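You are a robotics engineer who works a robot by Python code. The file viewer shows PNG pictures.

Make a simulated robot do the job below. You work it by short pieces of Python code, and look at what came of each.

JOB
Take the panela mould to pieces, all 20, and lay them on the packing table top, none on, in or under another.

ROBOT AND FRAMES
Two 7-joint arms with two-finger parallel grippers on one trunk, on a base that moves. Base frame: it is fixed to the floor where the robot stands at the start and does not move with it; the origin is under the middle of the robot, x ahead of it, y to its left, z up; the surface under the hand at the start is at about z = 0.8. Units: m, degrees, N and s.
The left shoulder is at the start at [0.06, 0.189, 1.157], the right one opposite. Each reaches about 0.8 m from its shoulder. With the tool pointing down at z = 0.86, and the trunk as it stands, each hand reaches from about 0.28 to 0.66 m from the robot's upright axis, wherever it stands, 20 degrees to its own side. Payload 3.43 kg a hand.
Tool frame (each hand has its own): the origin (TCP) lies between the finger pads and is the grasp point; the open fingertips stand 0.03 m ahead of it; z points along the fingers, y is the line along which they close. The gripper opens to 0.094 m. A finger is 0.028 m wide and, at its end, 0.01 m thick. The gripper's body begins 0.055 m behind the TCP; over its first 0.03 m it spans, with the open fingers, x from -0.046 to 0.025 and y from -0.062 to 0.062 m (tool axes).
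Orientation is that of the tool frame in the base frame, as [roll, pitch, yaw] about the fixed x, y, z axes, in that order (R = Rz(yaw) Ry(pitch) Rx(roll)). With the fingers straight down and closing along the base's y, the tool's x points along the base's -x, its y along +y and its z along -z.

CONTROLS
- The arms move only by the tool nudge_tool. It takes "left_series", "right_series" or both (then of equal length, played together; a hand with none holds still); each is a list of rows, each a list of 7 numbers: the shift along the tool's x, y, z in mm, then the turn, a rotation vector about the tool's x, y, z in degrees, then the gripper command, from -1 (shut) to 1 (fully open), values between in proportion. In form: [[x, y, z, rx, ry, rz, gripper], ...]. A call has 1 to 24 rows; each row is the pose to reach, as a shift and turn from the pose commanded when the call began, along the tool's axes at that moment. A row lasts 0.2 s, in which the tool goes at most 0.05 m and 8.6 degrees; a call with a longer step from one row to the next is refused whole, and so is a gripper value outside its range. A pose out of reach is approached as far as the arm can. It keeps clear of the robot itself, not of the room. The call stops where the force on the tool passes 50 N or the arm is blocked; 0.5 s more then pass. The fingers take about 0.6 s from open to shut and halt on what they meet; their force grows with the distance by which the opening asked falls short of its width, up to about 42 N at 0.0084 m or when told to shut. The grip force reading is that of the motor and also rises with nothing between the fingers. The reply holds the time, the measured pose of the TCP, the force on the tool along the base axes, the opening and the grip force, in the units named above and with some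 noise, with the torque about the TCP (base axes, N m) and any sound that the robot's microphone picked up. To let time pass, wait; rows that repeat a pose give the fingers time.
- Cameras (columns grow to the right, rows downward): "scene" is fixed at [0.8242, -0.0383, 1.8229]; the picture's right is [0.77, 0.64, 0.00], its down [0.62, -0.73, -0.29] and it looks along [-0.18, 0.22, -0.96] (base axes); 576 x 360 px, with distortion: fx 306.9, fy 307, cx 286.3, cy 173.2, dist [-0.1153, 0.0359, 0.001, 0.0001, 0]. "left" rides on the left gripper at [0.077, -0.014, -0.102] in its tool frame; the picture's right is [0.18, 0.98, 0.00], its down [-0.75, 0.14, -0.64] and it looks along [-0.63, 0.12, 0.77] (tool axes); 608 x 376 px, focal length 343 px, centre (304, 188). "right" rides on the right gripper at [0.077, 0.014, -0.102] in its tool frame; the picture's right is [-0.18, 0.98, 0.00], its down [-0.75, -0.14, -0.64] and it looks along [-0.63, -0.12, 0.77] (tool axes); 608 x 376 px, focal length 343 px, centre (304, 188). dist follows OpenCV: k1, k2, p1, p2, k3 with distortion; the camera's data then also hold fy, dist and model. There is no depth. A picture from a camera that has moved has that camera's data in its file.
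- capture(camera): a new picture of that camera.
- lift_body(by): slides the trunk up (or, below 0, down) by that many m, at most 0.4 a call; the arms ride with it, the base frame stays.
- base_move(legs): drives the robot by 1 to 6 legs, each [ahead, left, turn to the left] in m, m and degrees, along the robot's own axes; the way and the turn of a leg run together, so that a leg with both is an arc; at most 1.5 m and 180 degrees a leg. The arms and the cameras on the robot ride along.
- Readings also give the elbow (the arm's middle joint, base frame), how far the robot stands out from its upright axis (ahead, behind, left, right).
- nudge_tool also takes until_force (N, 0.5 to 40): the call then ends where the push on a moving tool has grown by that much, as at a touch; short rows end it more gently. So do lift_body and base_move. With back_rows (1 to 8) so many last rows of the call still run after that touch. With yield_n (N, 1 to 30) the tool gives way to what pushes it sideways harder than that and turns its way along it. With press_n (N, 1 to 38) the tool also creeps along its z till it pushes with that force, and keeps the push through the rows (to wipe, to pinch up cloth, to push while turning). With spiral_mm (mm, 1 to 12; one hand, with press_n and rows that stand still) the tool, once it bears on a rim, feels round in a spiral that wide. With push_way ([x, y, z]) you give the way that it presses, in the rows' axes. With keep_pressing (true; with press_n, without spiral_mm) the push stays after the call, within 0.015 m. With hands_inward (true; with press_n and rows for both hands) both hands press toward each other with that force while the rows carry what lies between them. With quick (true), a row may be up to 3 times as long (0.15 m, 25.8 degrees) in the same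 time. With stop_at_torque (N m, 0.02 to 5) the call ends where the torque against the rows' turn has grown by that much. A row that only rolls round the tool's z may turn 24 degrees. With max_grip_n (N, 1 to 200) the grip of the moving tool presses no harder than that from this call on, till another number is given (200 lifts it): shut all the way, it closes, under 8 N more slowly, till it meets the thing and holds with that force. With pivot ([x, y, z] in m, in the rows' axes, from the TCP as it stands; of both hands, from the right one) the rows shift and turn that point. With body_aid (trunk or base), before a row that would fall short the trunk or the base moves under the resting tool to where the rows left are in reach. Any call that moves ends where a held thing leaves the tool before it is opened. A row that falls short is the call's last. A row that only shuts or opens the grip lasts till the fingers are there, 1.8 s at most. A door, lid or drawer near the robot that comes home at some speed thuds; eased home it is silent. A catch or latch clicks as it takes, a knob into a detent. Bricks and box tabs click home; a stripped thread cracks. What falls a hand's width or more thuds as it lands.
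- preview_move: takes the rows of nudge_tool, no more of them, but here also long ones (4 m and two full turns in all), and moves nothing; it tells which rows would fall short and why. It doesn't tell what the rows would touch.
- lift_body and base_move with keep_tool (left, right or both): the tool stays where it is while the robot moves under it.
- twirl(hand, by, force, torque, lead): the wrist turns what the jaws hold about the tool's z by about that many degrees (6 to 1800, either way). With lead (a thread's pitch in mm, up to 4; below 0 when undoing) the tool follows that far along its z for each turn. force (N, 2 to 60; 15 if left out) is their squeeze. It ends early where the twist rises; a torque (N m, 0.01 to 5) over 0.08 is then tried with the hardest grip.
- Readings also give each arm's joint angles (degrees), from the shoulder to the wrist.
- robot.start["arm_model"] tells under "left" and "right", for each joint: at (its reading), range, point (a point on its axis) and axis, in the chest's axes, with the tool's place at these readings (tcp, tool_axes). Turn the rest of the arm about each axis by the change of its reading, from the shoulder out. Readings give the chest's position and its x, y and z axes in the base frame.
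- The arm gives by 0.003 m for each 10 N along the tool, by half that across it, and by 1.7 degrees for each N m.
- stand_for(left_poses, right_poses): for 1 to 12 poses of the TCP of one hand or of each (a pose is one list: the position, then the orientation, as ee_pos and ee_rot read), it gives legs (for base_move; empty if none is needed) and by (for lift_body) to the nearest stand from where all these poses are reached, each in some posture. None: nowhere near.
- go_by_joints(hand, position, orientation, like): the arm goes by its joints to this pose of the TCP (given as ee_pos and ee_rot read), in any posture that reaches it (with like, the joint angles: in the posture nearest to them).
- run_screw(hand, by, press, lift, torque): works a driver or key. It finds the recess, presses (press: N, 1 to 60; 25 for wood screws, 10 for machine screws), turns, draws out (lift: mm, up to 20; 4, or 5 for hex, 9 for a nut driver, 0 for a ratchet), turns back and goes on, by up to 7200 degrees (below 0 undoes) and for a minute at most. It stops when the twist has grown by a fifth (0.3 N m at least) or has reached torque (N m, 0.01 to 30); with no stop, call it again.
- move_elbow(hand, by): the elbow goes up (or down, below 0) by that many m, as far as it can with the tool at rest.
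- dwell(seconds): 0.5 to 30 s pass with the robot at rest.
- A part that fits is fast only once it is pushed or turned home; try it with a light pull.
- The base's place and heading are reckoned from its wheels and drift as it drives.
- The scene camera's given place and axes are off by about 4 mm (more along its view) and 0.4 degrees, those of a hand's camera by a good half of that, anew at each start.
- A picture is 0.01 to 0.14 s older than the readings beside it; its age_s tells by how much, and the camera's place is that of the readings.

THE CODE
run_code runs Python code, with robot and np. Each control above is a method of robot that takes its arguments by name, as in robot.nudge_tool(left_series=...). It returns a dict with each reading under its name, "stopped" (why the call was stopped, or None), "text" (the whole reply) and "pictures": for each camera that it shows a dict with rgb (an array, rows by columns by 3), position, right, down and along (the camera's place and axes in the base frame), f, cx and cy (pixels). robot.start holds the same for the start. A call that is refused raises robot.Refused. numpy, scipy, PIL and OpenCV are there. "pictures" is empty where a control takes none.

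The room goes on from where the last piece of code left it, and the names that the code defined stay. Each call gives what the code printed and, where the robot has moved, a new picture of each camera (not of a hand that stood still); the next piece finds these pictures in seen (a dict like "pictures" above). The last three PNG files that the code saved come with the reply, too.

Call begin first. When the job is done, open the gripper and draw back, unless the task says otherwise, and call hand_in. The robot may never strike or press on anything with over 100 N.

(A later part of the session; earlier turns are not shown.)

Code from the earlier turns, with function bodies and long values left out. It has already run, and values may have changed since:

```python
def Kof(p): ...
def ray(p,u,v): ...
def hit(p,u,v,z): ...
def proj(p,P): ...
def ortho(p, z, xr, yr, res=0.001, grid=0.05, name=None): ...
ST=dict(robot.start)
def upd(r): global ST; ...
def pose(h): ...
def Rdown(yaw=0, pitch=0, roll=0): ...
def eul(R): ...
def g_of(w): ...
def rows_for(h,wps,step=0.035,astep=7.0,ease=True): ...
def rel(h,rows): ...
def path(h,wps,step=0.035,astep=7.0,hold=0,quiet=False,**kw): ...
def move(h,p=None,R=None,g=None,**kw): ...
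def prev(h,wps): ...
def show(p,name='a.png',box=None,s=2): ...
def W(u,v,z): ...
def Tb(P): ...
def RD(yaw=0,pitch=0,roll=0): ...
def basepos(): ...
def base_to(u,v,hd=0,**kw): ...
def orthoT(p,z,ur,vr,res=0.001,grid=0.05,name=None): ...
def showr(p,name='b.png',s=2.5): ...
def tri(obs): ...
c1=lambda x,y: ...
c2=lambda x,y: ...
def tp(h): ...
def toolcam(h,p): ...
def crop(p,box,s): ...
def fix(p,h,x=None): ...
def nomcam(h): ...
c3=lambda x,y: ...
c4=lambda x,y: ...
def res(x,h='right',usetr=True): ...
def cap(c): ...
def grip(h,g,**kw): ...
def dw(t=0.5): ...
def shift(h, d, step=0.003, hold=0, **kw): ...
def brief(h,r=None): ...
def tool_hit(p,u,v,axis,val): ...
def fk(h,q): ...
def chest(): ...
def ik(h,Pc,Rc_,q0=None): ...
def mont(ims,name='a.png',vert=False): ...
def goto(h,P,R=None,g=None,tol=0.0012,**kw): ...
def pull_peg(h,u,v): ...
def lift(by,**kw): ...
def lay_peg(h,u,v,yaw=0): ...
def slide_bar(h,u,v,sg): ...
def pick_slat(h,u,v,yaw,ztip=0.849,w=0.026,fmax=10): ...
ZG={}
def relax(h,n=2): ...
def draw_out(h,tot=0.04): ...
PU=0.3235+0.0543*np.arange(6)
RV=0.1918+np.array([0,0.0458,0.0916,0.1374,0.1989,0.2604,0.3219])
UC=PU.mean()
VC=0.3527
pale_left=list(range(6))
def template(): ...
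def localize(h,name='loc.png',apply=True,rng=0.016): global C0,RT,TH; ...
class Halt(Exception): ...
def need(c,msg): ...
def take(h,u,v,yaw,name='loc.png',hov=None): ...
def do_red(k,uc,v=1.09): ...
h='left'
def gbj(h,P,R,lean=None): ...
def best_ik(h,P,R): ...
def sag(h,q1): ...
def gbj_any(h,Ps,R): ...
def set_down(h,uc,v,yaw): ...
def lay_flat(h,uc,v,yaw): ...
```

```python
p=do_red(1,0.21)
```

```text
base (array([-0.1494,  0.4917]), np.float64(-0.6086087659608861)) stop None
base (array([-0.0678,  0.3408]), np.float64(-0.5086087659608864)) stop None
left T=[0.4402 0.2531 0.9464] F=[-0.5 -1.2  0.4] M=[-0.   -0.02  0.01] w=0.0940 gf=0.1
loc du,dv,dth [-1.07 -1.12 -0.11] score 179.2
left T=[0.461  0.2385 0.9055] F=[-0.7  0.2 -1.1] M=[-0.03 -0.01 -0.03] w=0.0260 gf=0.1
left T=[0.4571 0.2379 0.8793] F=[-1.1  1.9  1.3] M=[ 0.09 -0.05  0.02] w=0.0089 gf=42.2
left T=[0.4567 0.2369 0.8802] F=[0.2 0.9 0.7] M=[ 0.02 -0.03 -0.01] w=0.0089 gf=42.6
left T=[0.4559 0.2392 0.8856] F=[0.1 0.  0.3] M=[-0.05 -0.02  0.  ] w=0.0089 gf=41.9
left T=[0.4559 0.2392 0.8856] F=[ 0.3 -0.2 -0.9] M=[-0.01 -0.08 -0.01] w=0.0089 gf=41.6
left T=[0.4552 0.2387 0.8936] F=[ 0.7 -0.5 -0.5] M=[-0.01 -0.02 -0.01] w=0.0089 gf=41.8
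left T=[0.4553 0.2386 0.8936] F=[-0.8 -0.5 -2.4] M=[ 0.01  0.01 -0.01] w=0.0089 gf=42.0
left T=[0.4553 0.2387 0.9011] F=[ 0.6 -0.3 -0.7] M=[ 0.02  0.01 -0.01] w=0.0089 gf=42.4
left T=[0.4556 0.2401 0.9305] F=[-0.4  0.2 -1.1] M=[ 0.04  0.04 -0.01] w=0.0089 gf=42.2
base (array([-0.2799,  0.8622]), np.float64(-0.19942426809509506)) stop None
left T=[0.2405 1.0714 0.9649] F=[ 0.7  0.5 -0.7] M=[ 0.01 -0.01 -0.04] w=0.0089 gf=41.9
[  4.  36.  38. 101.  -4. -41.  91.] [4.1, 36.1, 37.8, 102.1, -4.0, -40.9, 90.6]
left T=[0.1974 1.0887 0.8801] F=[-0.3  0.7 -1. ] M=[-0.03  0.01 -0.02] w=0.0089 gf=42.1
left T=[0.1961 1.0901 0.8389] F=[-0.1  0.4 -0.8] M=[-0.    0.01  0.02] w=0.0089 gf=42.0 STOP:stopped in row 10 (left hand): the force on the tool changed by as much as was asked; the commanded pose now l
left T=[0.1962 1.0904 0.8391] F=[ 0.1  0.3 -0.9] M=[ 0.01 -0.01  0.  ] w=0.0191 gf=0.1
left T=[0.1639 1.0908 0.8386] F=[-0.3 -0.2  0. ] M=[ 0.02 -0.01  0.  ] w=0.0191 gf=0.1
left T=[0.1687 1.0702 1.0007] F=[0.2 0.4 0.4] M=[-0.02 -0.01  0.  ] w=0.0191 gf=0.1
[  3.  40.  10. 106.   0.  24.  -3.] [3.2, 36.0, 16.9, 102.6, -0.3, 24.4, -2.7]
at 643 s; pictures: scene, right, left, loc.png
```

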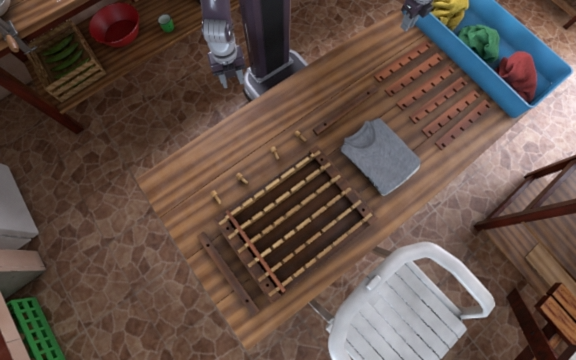

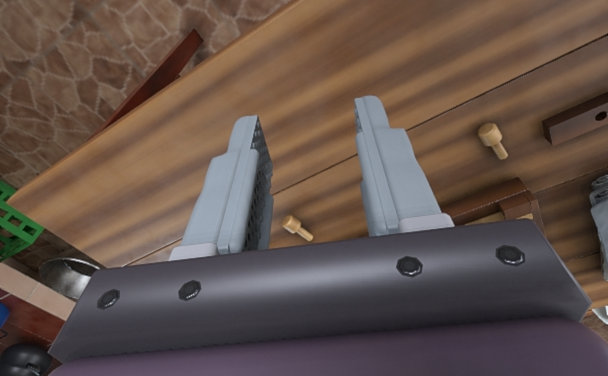

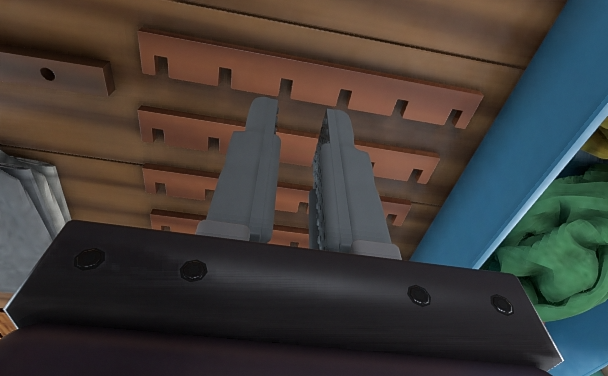

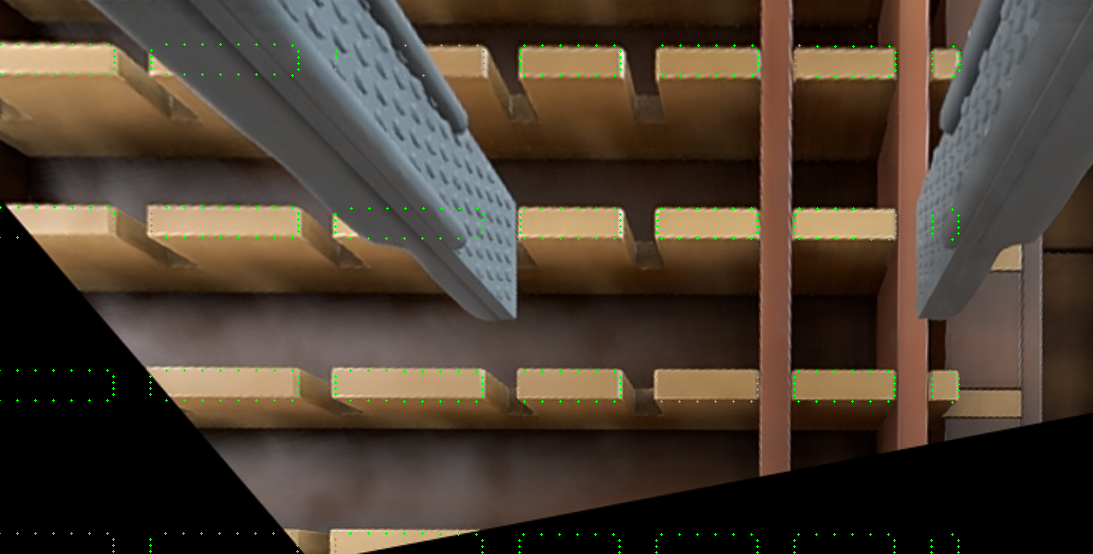

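```python
p=do_red(0,0.14)
orthoT(cap('scene'),0.8,(-0.1,0.75),(-0.1,1.4),grid=0.1,name='a.png');
o=orthoT(cap('right'),0.8,(-0.1,0.35),(-0.05,0.8),res=0.001,grid=0.05,name='b.png')
```

```text
base (array([-0.1442,  0.5013]), np.float64(0.0005757319049042309)) stop None
base (array([-0.0723,  0.3409]), np.float64(-0.6994242680950951)) stop None
left T=[0.4392 0.2066 0.9453] F=[-0.5 -0.4  0.7] M=[-0.    0.01  0.  ] w=0.0940 gf=0.0
loc du,dv,dth [ 4.4  -2.14  0.02] score 136.8
left T=[0.4438 0.2023 0.9237] F=[ 0.1 -0.2  0. ] M=[0.01 0.   0.  ] w=0.0255 gf=0.2 | left hand out of reach, approached as far as the arm can: row 1 (row 1: joint 6 at its end (1 is at the shoulder); short by 0.026 m and 0.0 degrees)
left T=[0.445  0.2003 0.9163] F=[0.3 0.4 0. ] M=[-0.02 -0.01 -0.01] w=0.0000 gf=33.0
Traceback (most recent call last):
  File "code63", line 2, in <module>
    p=do_red(0,0.14)
  File "code55", line 22, in do_red
    take(h,UC,RV[k]+0.0007,0,hov=(UC-0.02,RV[k]+0.015))
    ~~~~^^^^^^^^^^^^^^^^^^^^^^^^^^^^^^^^^^^^^^^^^^^^^^^
  File "code53", line 25, in take
    grip(h,-1,max_grip_n=200); ZG[h]=tp(h)[2]; need(0.006<ST[h+'_grip_width']<0.012,'width')
                                               ~~~~^^^^^^^^^^^^^^^^^^^^^^^^^^^^^^^^^^^^^^^^^
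  File "code53", line 4, in need
    if not c: raise Halt(msg)
              ^^^^^^^^^^^^^^^
Halt: width
at 655 s; pictures: scene, right, left, loc.png
```

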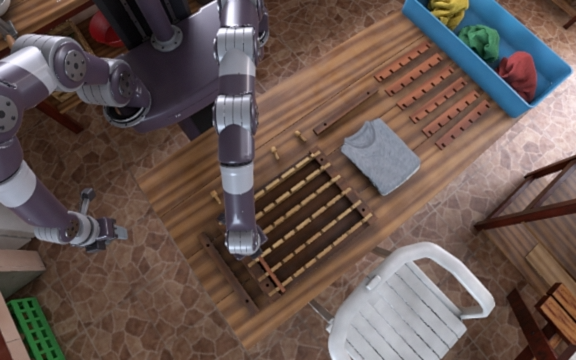

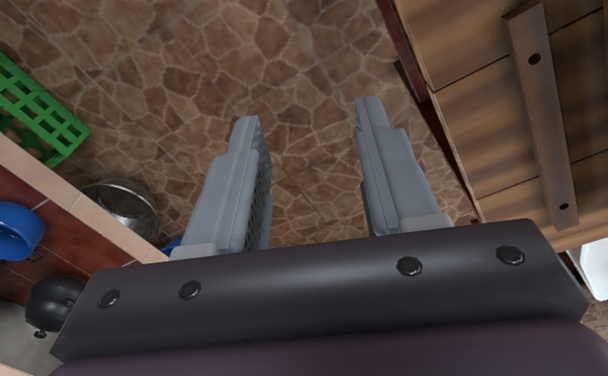

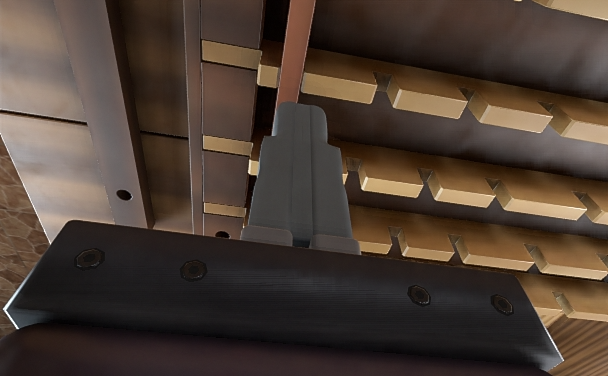

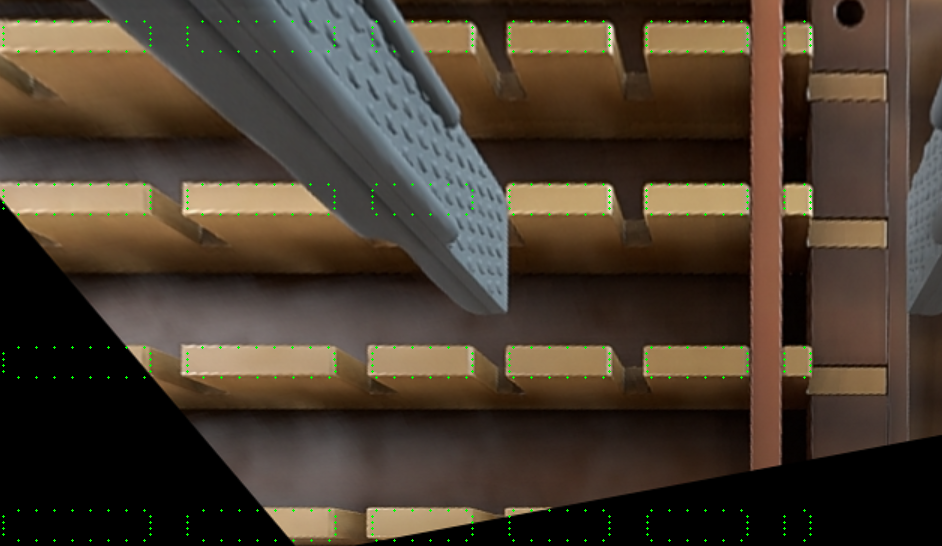

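```python
print(ST['left_joint angles'],ST['chest position'])
def take(h,u,v,yaw,name='loc.png',hov=None):
    goto(h,W(*(hov or (u-0.02,v)),0.945),RD(0,0),g_of(0.094))
    x,s=localize(h,name); need(s>40 and abs(x[2])<2.5,'loc')
    grab(h,u,v,yaw)
def grab(h,u,v,yaw):
    if yaw: move(h,W(u,v,0.935),RD(yaw,0),g_of(0.026),quiet=True)
    goto(h,W(u,v,0.905),RD(yaw,0),g_of(0.026),step=0.02); need(np.linalg.norm(tp(h)-[u,v,0.905])<0.004,'reach')
    r=move(h,W(u,v,0.879),RD(yaw,0),step=0.003,until_force=4,hold=1,quiet=True); need(not r['stopped'] and np.linalg.norm(tp(h)-[u,v,0.879])<0.005,'descent')
    grip(h,-1,max_grip_n=200); ZG[h]=tp(h)[2]; need(0.006<ST[h+'_grip_width']<0.012,'width')
    relax(h); r=shift(h,(0,0,0.006),step=0.001,until_force=8,hold=1); need(not r['stopped'],'pull')
    need(draw_out(h,0.045),'draw'); need(tp(h)[2]>0.922,'not out')
    dw(1); need(ST[h+'_ft_force'][2]>-2.5,'heavy')
h='left'
move(h,W(0.39,0.24,0.96),RD(0,0),g_of(0.094))
base_to(-0.025,0.335)
print(ST['left_joint angles'])
take(h,UC,RV[0]+0.0007,0,hov=(UC-0.02,RV[0]+0.015))
move(h,W(UC-0.03,RV[0]+0.04,0.99),step=0.02,quiet=True)
move(h,W(UC-0.05,0.5,0.99),step=0.025)
```

```text
[-35.2, 84.3, -2.0, 41.7, 0.0, 55.8, 35.3] [0.2376, 0.1918, 1.2421]
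left T=[0.3888 0.2407 0.9568] F=[-0.4  0.9 -0.9] M=[-0.07 -0.05  0.  ] w=0.0935 gf=0.0
base (array([-0.0254,  0.3325]), np.float64(0.28075566884592185)) stop None
[-35.2, 58.6, 9.5, 72.6, 0.0, 39.1, 35.7]
left T=[0.4391 0.2064 0.9452] F=[-0.5  0.1  0.5] M=[ 0.03 -0.01 -0.04] w=0.0935 gf=0.1
loc du,dv,dth [ 0.69  1.58 -0.28] score 134.7
left T=[0.4593 0.1927 0.9056] F=[-0.4 -0.6  0.5] M=[ 0.    0.   -0.01] w=0.0263 gf=0.0
left T=[0.4599 0.193  0.8788] F=[-0.6 -0.2  0. ] M=[ 0.04 -0.04  0.  ] w=0.0091 gf=42.1
left T=[0.46   0.193  0.8788] F=[ 0.6  0.7 -0.1] M=[ 0.01 -0.07  0.07] w=0.0091 gf=42.0
left T=[0.4582 0.1934 0.8856] F=[ 0.6  0.2 -1.6] M=[-0.01  0.02  0.  ] w=0.0091 gf=42.4
left T=[0.4582 0.1934 0.8855] F=[0.2 0.1 0.3] M=[ 0.01 -0.02  0.04] w=0.0091 gf=42.3
left T=[0.4586 0.1915 0.8917] F=[ 0.6 -0.2 -1.2] M=[ 0.01  0.01 -0.03] w=0.0091 gf=41.4
left T=[0.4587 0.1914 0.8917] F=[-0.7  1.2 -1.2] M=[ 0.01  0.04 -0.03] w=0.0091 gf=42.1
left T=[0.4581 0.1927 0.9007] F=[0.1 0.4 0.3] M=[-0.01  0.02  0.01] w=0.0091 gf=42.0
left T=[0.4593 0.1941 0.9286] F=[ 0.7  0.1 -1.1] M=[0. 0. 0.] w=0.0091 gf=42.3
left T=[0.4096 0.4987 0.9906] F=[ 0.3  0.6 -0.4] M=[0. 0. 0.] w=0.0091 gf=42.2
at 679 s; pictures: scene, right, left, loc.png
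```

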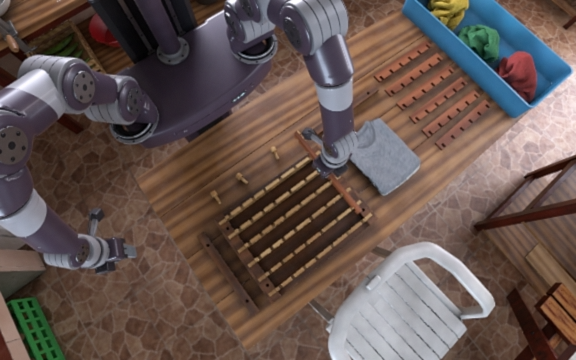

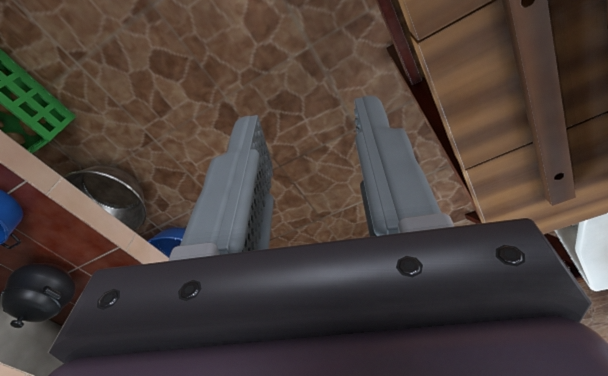

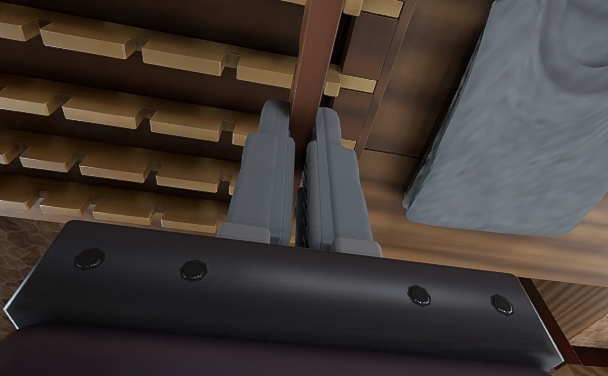

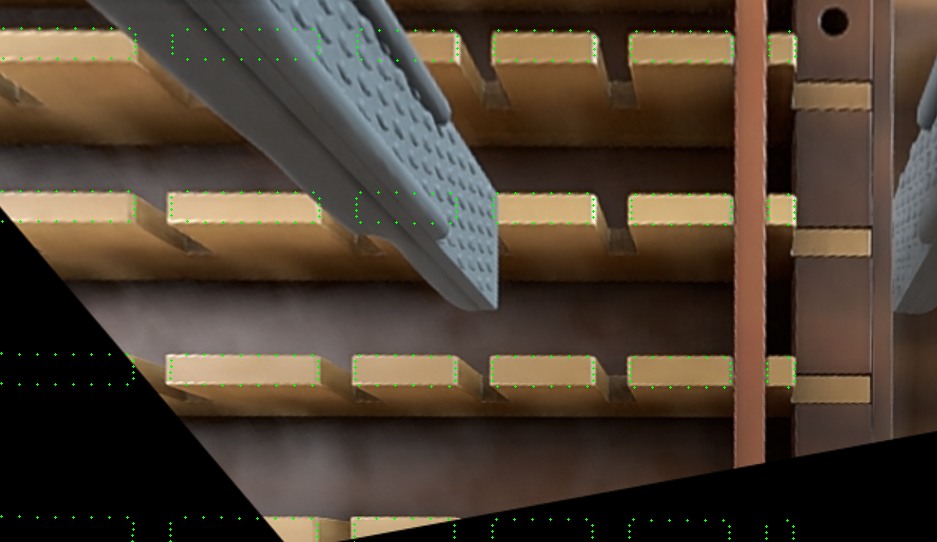

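```python
base_to(-0.345,0.86)
p=lay_flat('left',0.14,1.09,90)
orthoT(cap('scene'),0.8,(-0.1,0.75),(-0.1,1.4),grid=0.1,name='a.png');
o=orthoT(cap('right'),0.8,(-0.1,0.35),(-0.05,0.8),res=0.0007,grid=0.05,name='b.png')
```

```text
base (array([-0.3604,  0.8505]), np.float64(0.9573029420956498)) stop None
left T=[0.1585 1.0712 0.9639] F=[ 0.3 -0.2 -0.8] M=[0.01 0.01 0.01] w=0.0091 gf=42.4
[  4.  32.  47.  93.  -7. -37.  91.] [4.2, 33.4, 43.1, 96.6, -6.3, -37.9, 91.2]
left T=[0.1217 1.0902 0.8789] F=[-0.5  0.3 -0.2] M=[ 0.04  0.01 -0.01] w=0.0091 gf=42.3
left T=[0.1258 1.0892 0.8377] F=[-0.2  0.6 -1.5] M=[ 0.    0.06 -0.03] w=0.0091 gf=42.2 STOP:stopped in row 10 (left hand): the force on the tool changed by as much as was asked; the commanded pose now l
left T=[0.1264 1.0881 0.8368] F=[-0.8  0.1 -0.2] M=[-0.01  0.02 -0.06] w=0.0190 gf=0.1
left T=[0.0926 1.0886 0.8394] F=[0.1 0.4 0.7] M=[-0.01 -0.02  0.01] w=0.0190 gf=0.0
left T=[0.0926 1.0695 0.9993] F=[0.3 0.2 0.4] M=[ 0.01 -0.02 -0.01] w=0.0190 gf=0.1
[  3.  41.   8. 105.   0.  25.  -5.] [3.0, 37.6, 15.8, 100.3, -0.1, 26.3, -4.3]
at 708 s; pictures: scene, right, left, a.png, b.png
```

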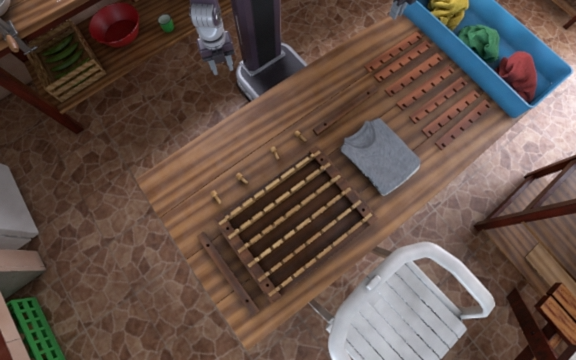

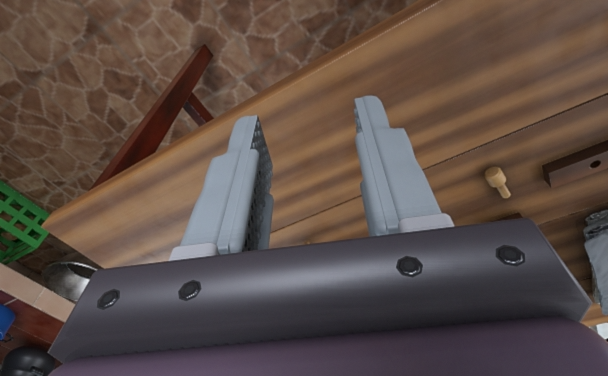

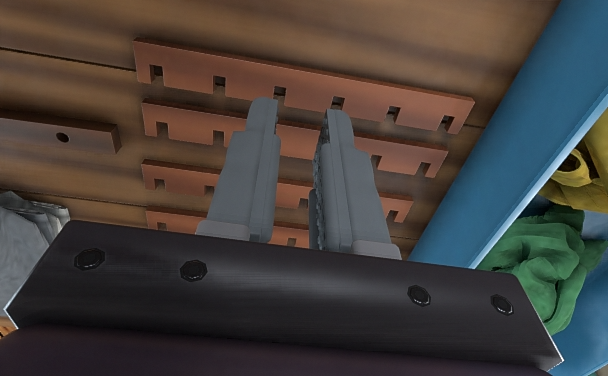

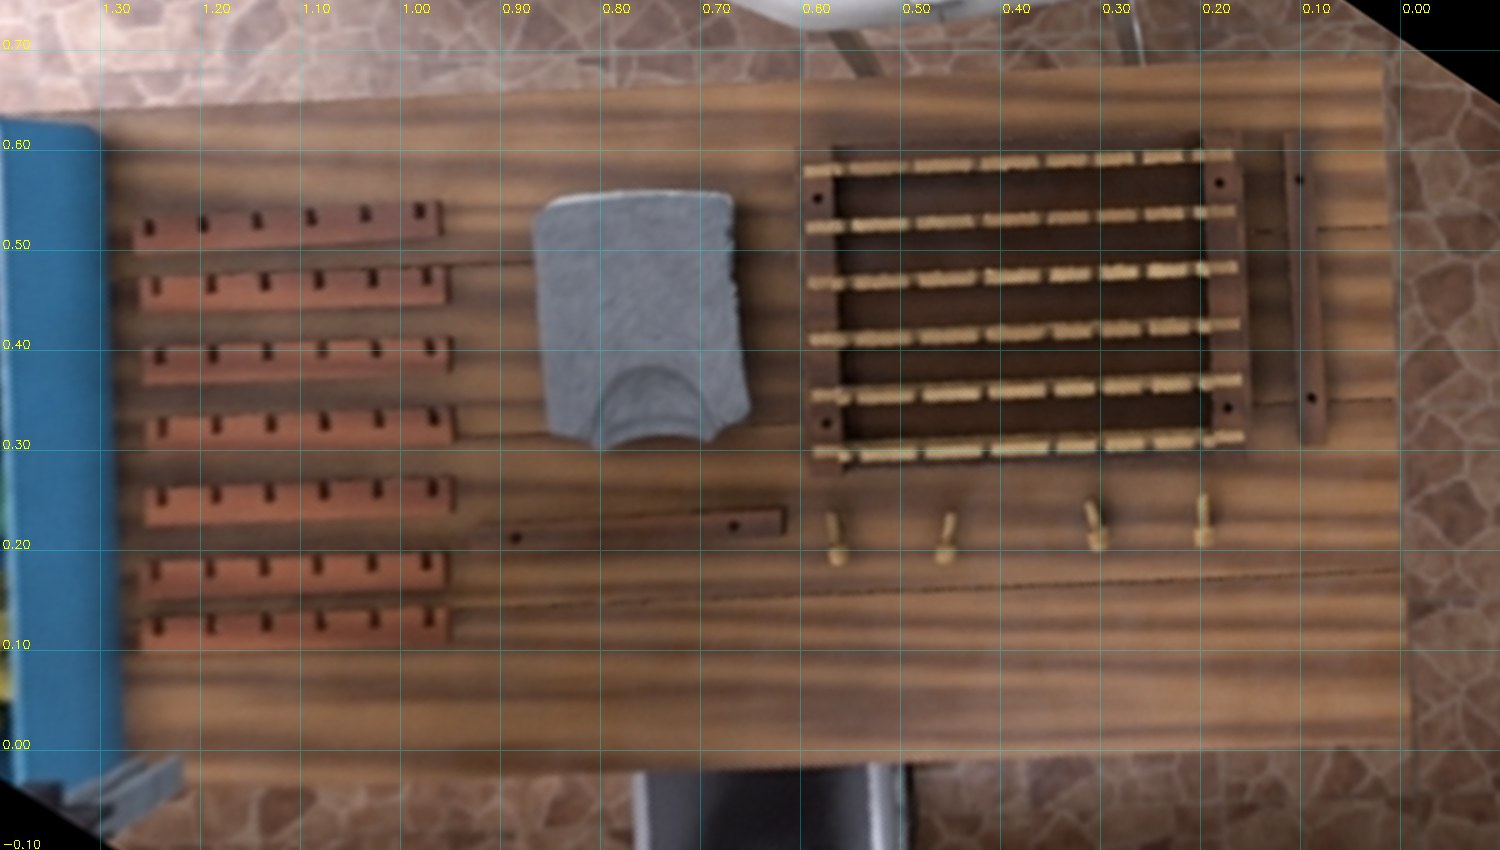

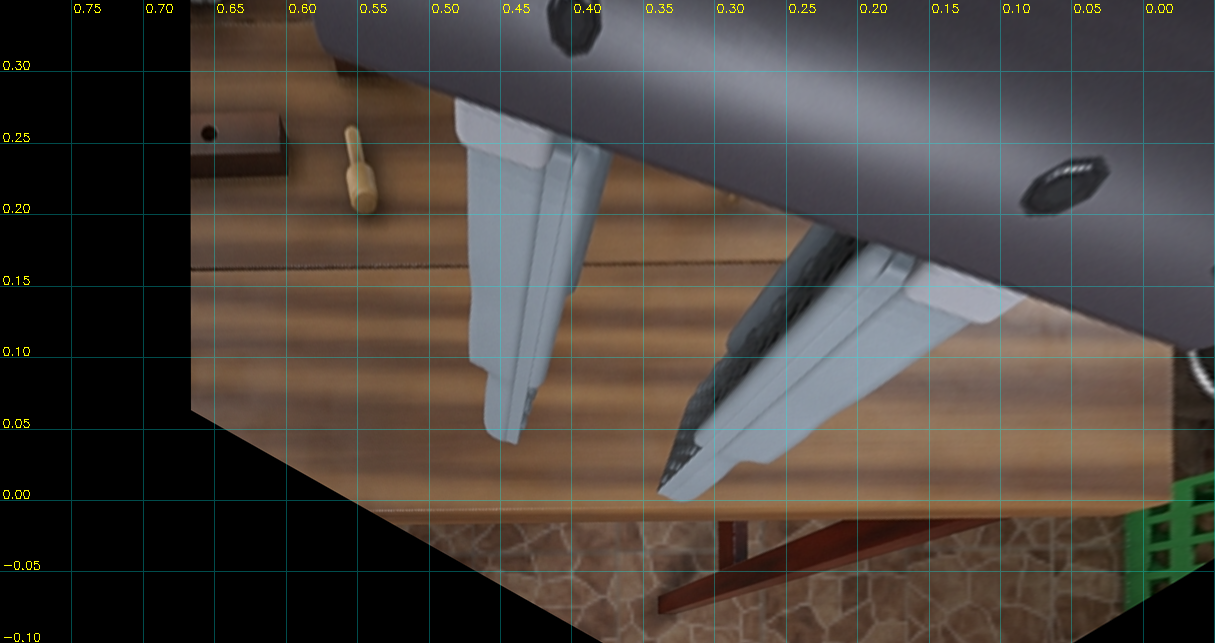

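```python
b=basepos()[0]
move('left',W(b[0]+0.30,b[1]+0.40,1.05),RD(20,0),quiet=True)
move('right',W(b[0]+0.42,b[1]-0.19,1.0),RD(0,0),g_of(0.094),quiet=True)
base_to(-0.12,0.51)
h='right'
goto(h,W(0.36,VC,0.945),RD(0,0),g_of(0.094)); x,s=localize(h,'a.png',rng=0.022); need(s>60,'loc')
base_to(-0.005,0.52)
goto(h,W(0.50,VC,0.945),RD(0,0),g_of(0.094)); x,s=localize(h,'b.png'); need(s>60,'loc')
prev(h,[(W(PU[5],VC,0.935),RD(-90,0),None),(W(PU[5],VC,0.879),RD(-90,0),None),(W(PU[5],VC,0.93),RD(-90,0),None)]); print(ST['chest position'])
```

```text
base (array([-0.117,  0.506]), np.float64(-0.6426970579043516)) stop None
right T=[0.3618 0.352  0.9455] F=[0.9 0.2 0.1] M=[ 0.02 -0.    0.01] w=0.0941 gf=0.0
loc du,dv,dth [-6.67 -5.58  0.64] score 192.2
base (array([-0.0019,  0.5197]), np.float64(0.21377206224275547)) stop None
right T=[0.4995 0.3535 0.9452] F=[-0.7 -0.6 -0.2] M=[ 0.   -0.01  0.02] w=0.0941 gf=0.1
loc du,dv,dth [-1.35 -2.85 -0.22] score 170.4
every row is in reach
[0.3453, 0.3438, 1.2404]
at 721 s; pictures: scene, right, left, a.png, b.png
```

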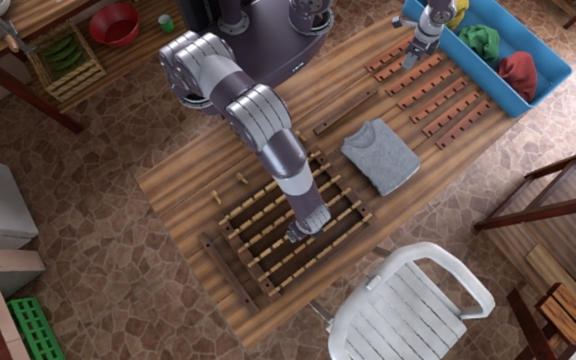

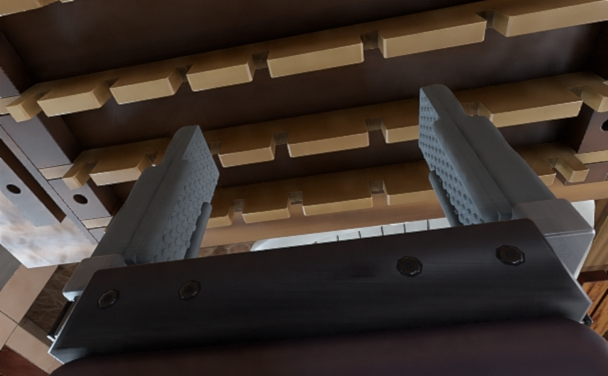

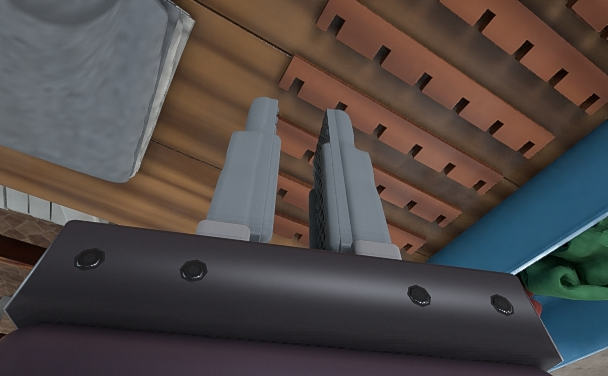

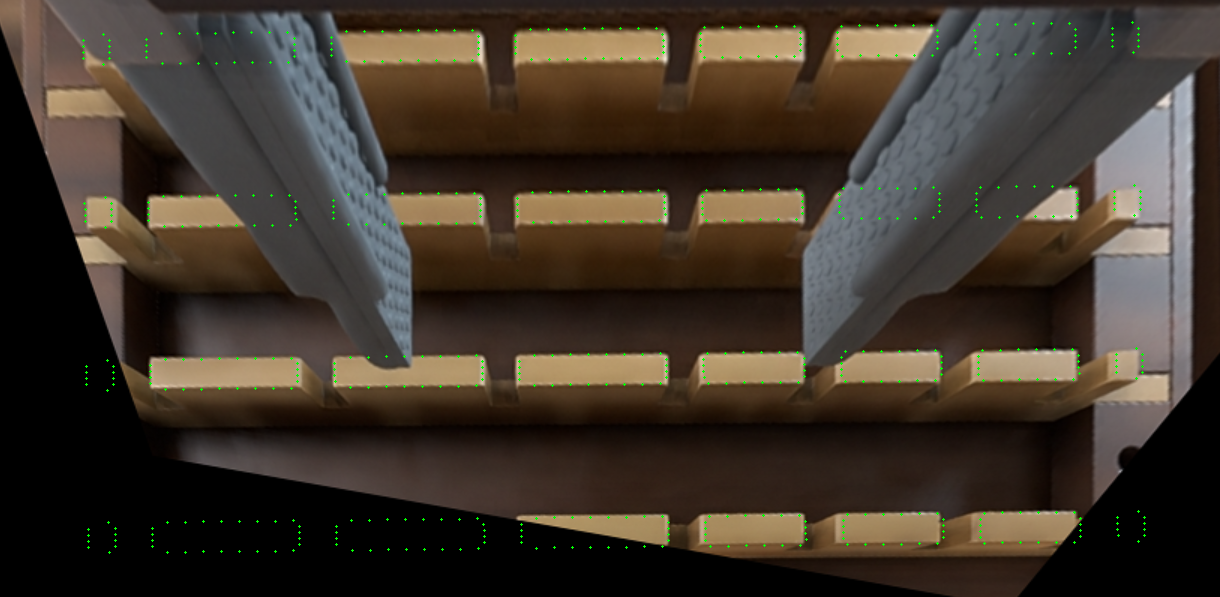

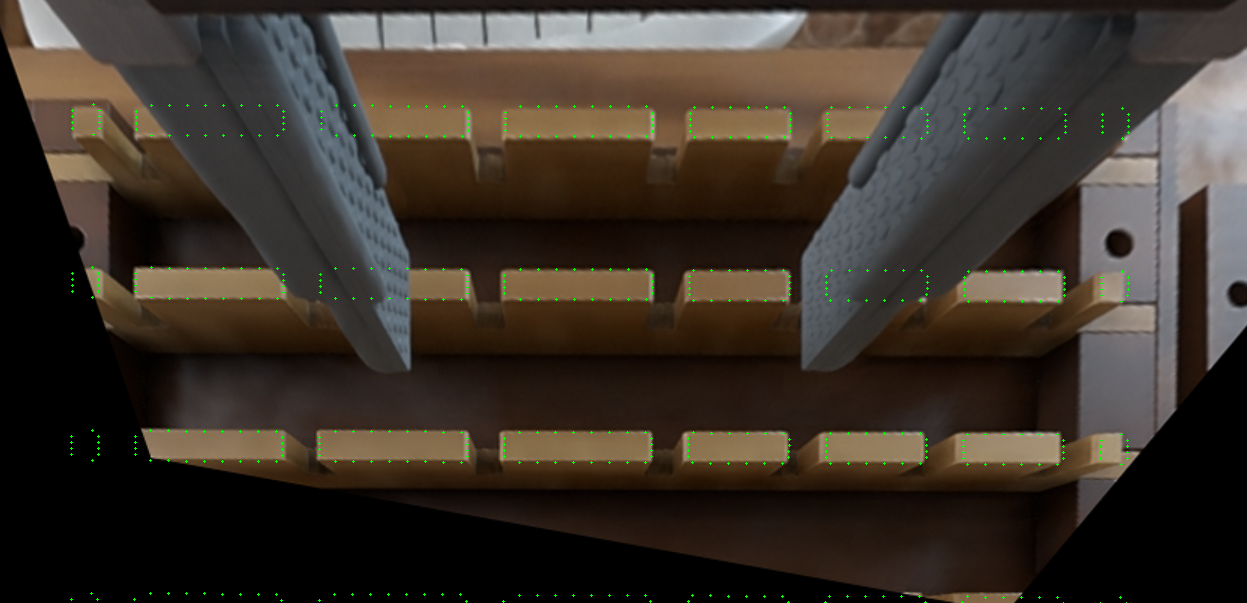

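```python
grab('right',PU[5],VC+0.001,-90); pale_left.remove(5)
move('right',W(0.47,VC,0.99),step=0.02)
```

```text
right T=[0.5958 0.3546 0.9067] F=[-0.8  0.1  0.3] M=[ 0.   -0.01  0.02] w=0.0258 gf=0.0
right T=[0.5954 0.3523 0.8787] F=[ 2.  -0.6  0.9] M=[-0.   -0.11 -0.04] w=0.0091 gf=41.6
right T=[0.5955 0.3523 0.8787] F=[ 1.8 -0.5  2.9] M=[-0.06 -0.02 -0.05] w=0.0091 gf=41.8
right T=[0.5945 0.3539 0.8842] F=[-0.4 -0.  -0.8] M=[ 0.05 -0.04 -0.03] w=0.0091 gf=42.0
right T=[0.5946 0.3539 0.8842] F=[ 0.2 -0.  -1.4] M=[-0.   -0.03 -0.02] w=0.0091 gf=41.7
right T=[0.596  0.3531 0.892 ] F=[ 0.5  0.2 -0.3] M=[-0.02 -0.01 -0.02] w=0.0091 gf=42.4
right T=[0.5961 0.353  0.892 ] F=[-0.4  0.2 -1.4] M=[-0.02  0.01 -0.02] w=0.0091 gf=42.3
right T=[0.5947 0.3538 0.8994] F=[-0.6 -0.7 -0.4] M=[-0.01 -0.01  0.03] w=0.0091 gf=41.7
right T=[0.5956 0.354  0.9296] F=[ 0.2  0.7 -0.2] M=[0.01 0.02 0.01] w=0.0091 gf=41.9
right T=[0.4697 0.3521 0.989 ] F=[-0.4 -0.7 -1.6] M=[ 0.    0.   -0.06] w=0.0091 gf=41.8
at 744 s; pictures: scene, right
```

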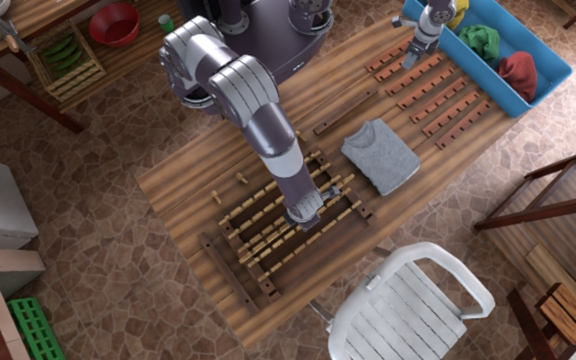

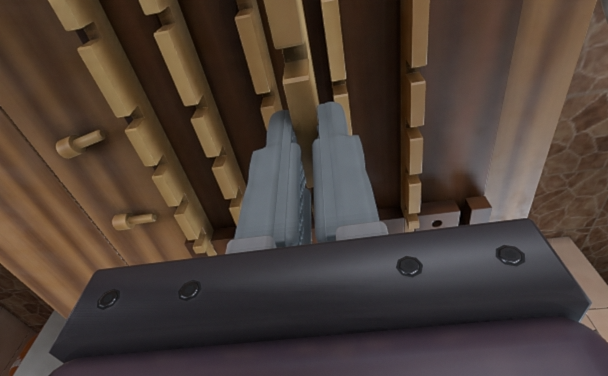

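```python
def look_strip(h,v,yaw,name='a.png'):
    bu=basepos()[0][0]
    move(h,W(bu+0.47,v,0.99),RD(yaw,0),step=0.02,hold=1,quiet=True)
    orthoT(cap(h),0.8,(-0.05,0.33),(v-0.33,v+0.1) if yaw<0 else (v-0.1,v+0.33),res=0.0005,grid=0.02,name=name)
base_to(-0.32,0.44)
look_strip('right',0.26,-90)
```

```text
base (array([-0.3298,  0.4395]), np.float64(0.43549867460989766)) stop None
at 747 s; pictures: scene, right, left, a.png
```

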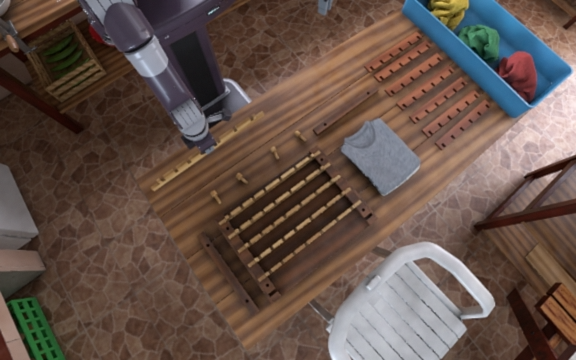

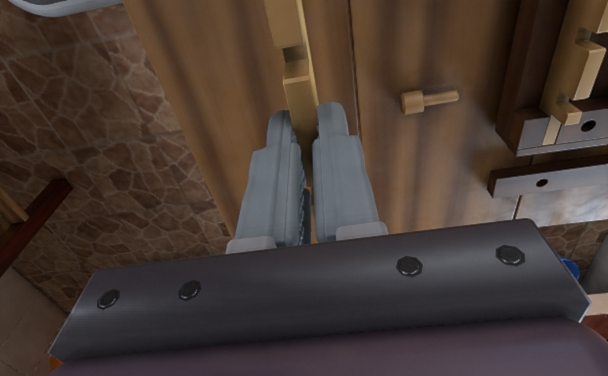

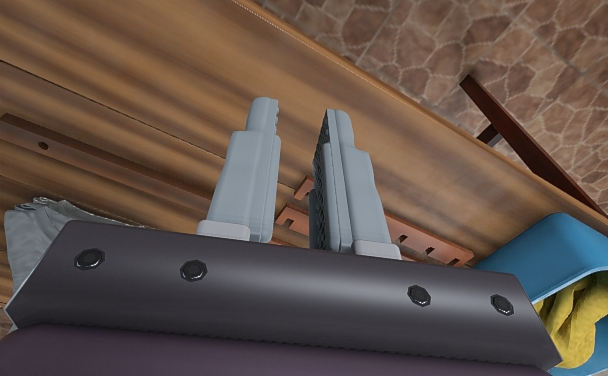

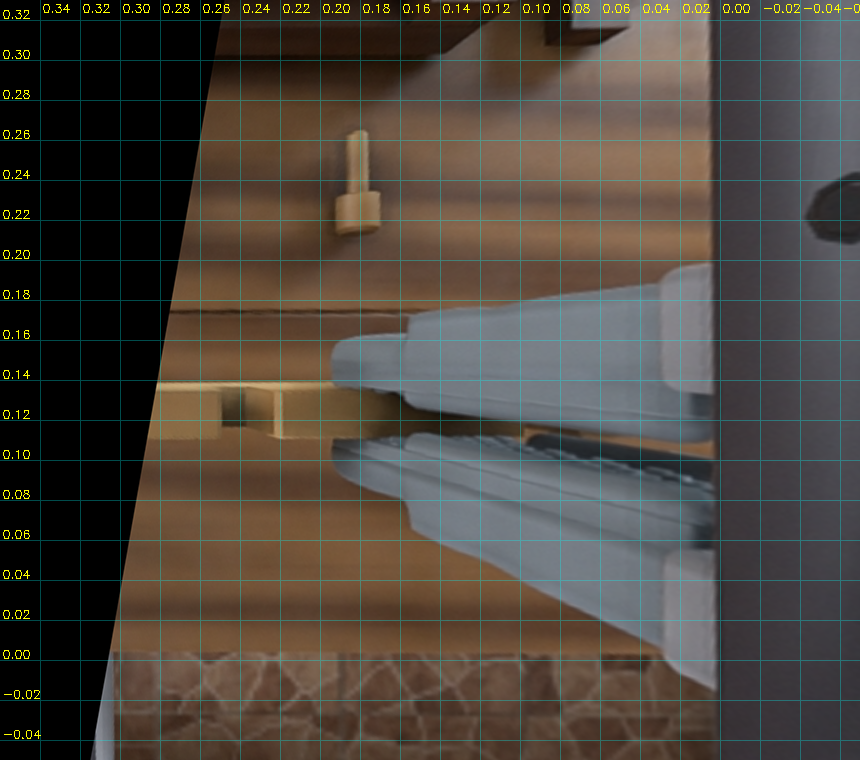

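```python
p=lay_flat('right',0.168,0.24,-90)
def view_strip(h,name='a.png'):
    bu=basepos()[0][0]; P=tp(h)
    move(h,W(0.04 if bu<-0.36 else 0.08,P[1],1.03),RD(0,0),g_of(0.094),hold=1,quiet=True)
    orthoT(cap(h),0.805,(-0.03,0.31),(P[1]-0.3,P[1]+0.3),res=0.0005,grid=0.02,name=name)
view_strip('right')
```

```text
right T=[0.1915 0.2605 0.9656] F=[ 0.7 -0.2 -0.4] M=[-0.01 -0.   -0.01] w=0.0091 gf=41.8
[ -1.  36.  39. 100.   1. -40.  90.] [-0.4, 34.1, 41.8, 99.0, 0.9, -40.0, 89.8]
right T=[0.1533 0.2389 0.8797] F=[ 0.2  1.1 -0.4] M=[-0.01  0.07  0.02] w=0.0091 gf=42.2
right T=[0.1522 0.2399 0.8394] F=[-0.3 -0.3 -0.1] M=[ 0.07 -0.02  0.06] w=0.0091 gf=41.4 STOP:stopped in row 11 (right hand): the force on the tool changed by as much as was asked; the commanded pose now 
right T=[0.1538 0.2411 0.8398] F=[-0.7  0.6  0.2] M=[0.01 0.02 0.02] w=0.0186 gf=0.2
right T=[0.1198 0.2397 0.8379] F=[ 0.9 -0.2  0.2] M=[0. 0. 0.] w=0.0186 gf=0.1
right T=[0.1216 0.2592 1.0001] F=[-0.7 -0.5 -0.4] M=[-0.02 -0.01 -0.02] w=0.0186 gf=0.1
[ -0.  40.  10. 107.  -0.  24.   1.] [-0.2, 34.8, 20.4, 100.2, 0.5, 24.5, 0.0]
at 769 s; pictures: scene, right, a.png
```

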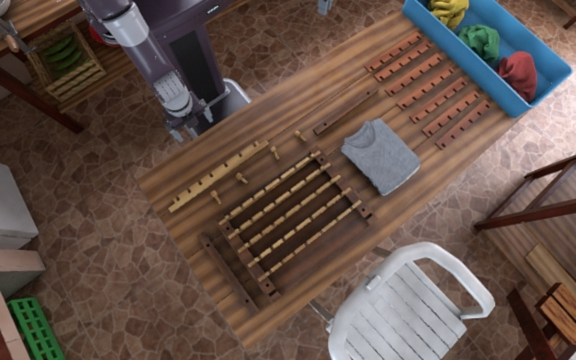

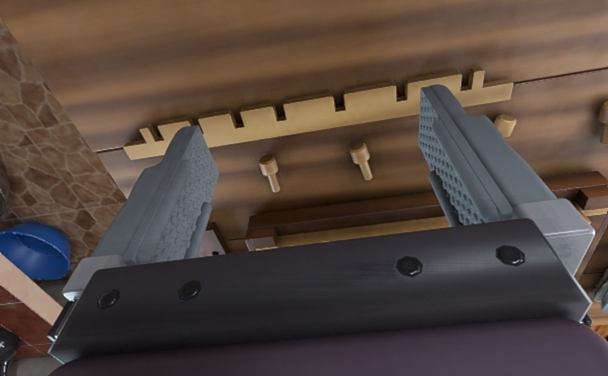

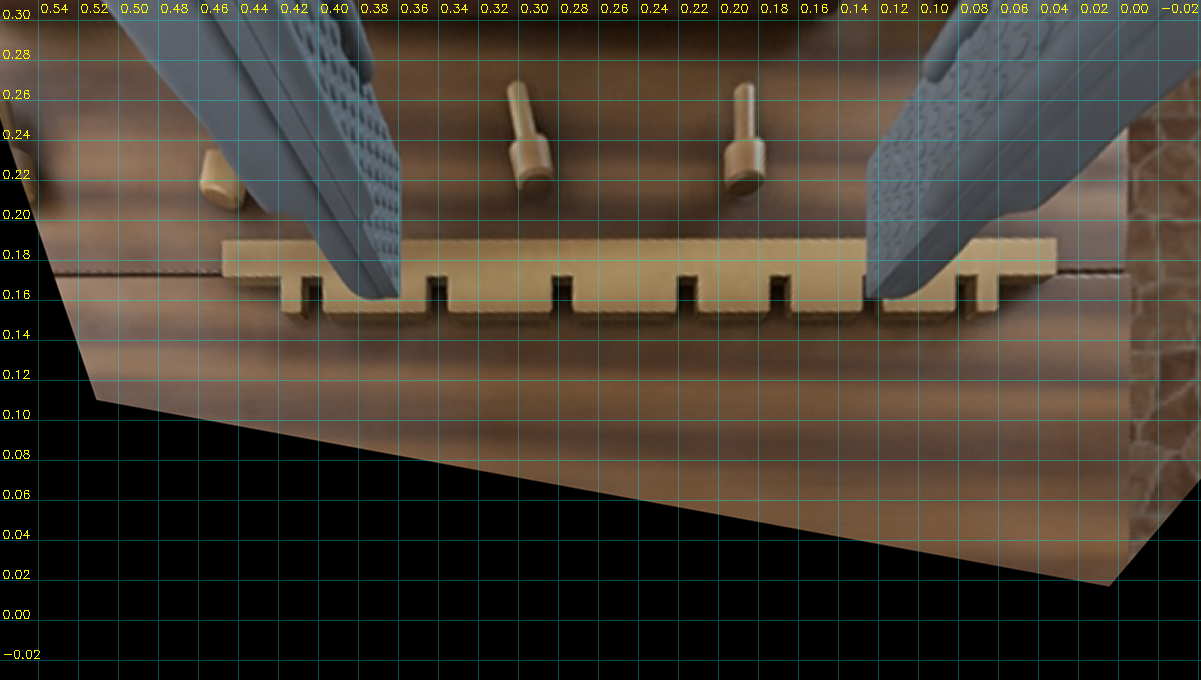

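```python
def fetch_pale(h,i):
    sg=-1 if h=='right' else 1
    b=basepos()[0]
    move(h,W(b[0]+0.42,b[1]+sg*0.18,1.0),RD(0,0),g_of(0.094),quiet=True)
    base_to(min(-0.02,PU[i]-0.57),0.52 if h=='right' else 0.35)
    goto(h,W(max(PU[i]-0.09,0.30),VC,0.945),RD(0,0),g_of(0.094)); x,s=localize(h,'loc.png',rng=0.02); need(s>35 and abs(x[2])<2.5,'loc')
    grab(h,PU[i]+0.0005,VC+0.001,sg*90); pale_left.remove(i)
    b=basepos()[0]
    move(h,W(tp(h)[0],VC,0.945),step=0.01,quiet=True)
    move(h,W(b[0]+0.47,b[1]+sg*0.17,0.99),step=0.02)
fetch_pale('right',4)
base_to(-0.375,0.44)
look_strip('right',0.26,-90)
```

```text
base (array([-0.0191,  0.5213]), np.float64(0.835498674609898)) stop None
right T=[0.4501 0.3513 0.946 ] F=[-0.   0.5  1.4] M=[ 0.03  0.01 -0.02] w=0.0939 gf=0.0
loc du,dv,dth [ 4.56 -1.35 -0.1 ] score 189.2
right T=[0.5403 0.353  0.9046] F=[ 0.9 -0.1  0. ] M=[ 0.01 -0.02  0.03] w=0.0258 gf=0.1
right T=[0.5403 0.353  0.879 ] F=[-0.7  0.8  0.5] M=[ 0.02  0.01 -0.04] w=0.0090 gf=41.4
right T=[0.5402 0.3529 0.8792] F=[-0.8  0.7 -0.1] M=[-0.1   0.03  0.01] w=0.0090 gf=41.7
right T=[0.5391 0.3541 0.8844] F=[ 0.7  0.2 -1.2] M=[-0.02  0.01  0.05] w=0.0090 gf=42.2
right T=[0.539  0.3541 0.8841] F=[ 0.5 -0.1 -1.4] M=[0.04 0.   0.  ] w=0.0090 gf=41.6
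right T=[0.5397 0.3549 0.892 ] F=[-0.7  0.5 -0.2] M=[-0.03  0.04  0.  ] w=0.0090 gf=42.0
right T=[0.5397 0.3549 0.892 ] F=[-0.8  0.2 -1.5] M=[ 0.05  0.05 -0.04] w=0.0090 gf=42.0
right T=[0.5409 0.3536 0.9008] F=[ 0.8 -0.1 -0.8] M=[-0.05 -0.02 -0.05] w=0.0090 gf=41.6
right T=[0.54   0.3542 0.9292] F=[ 0.8 -0.3 -0.7] M=[ 0.   -0.04 -0.01] w=0.0090 gf=42.1
right T=[0.4437 0.3518 0.9893] F=[ 0.6  0.4 -0.6] M=[-0.01  0.03 -0.02] w=0.0090 gf=42.4
base (array([-0.3724,  0.4445]), np.float64(-0.1610431905424825)) stop None
at 801 s; pictures: scene, right, left, loc.png, a.png
```

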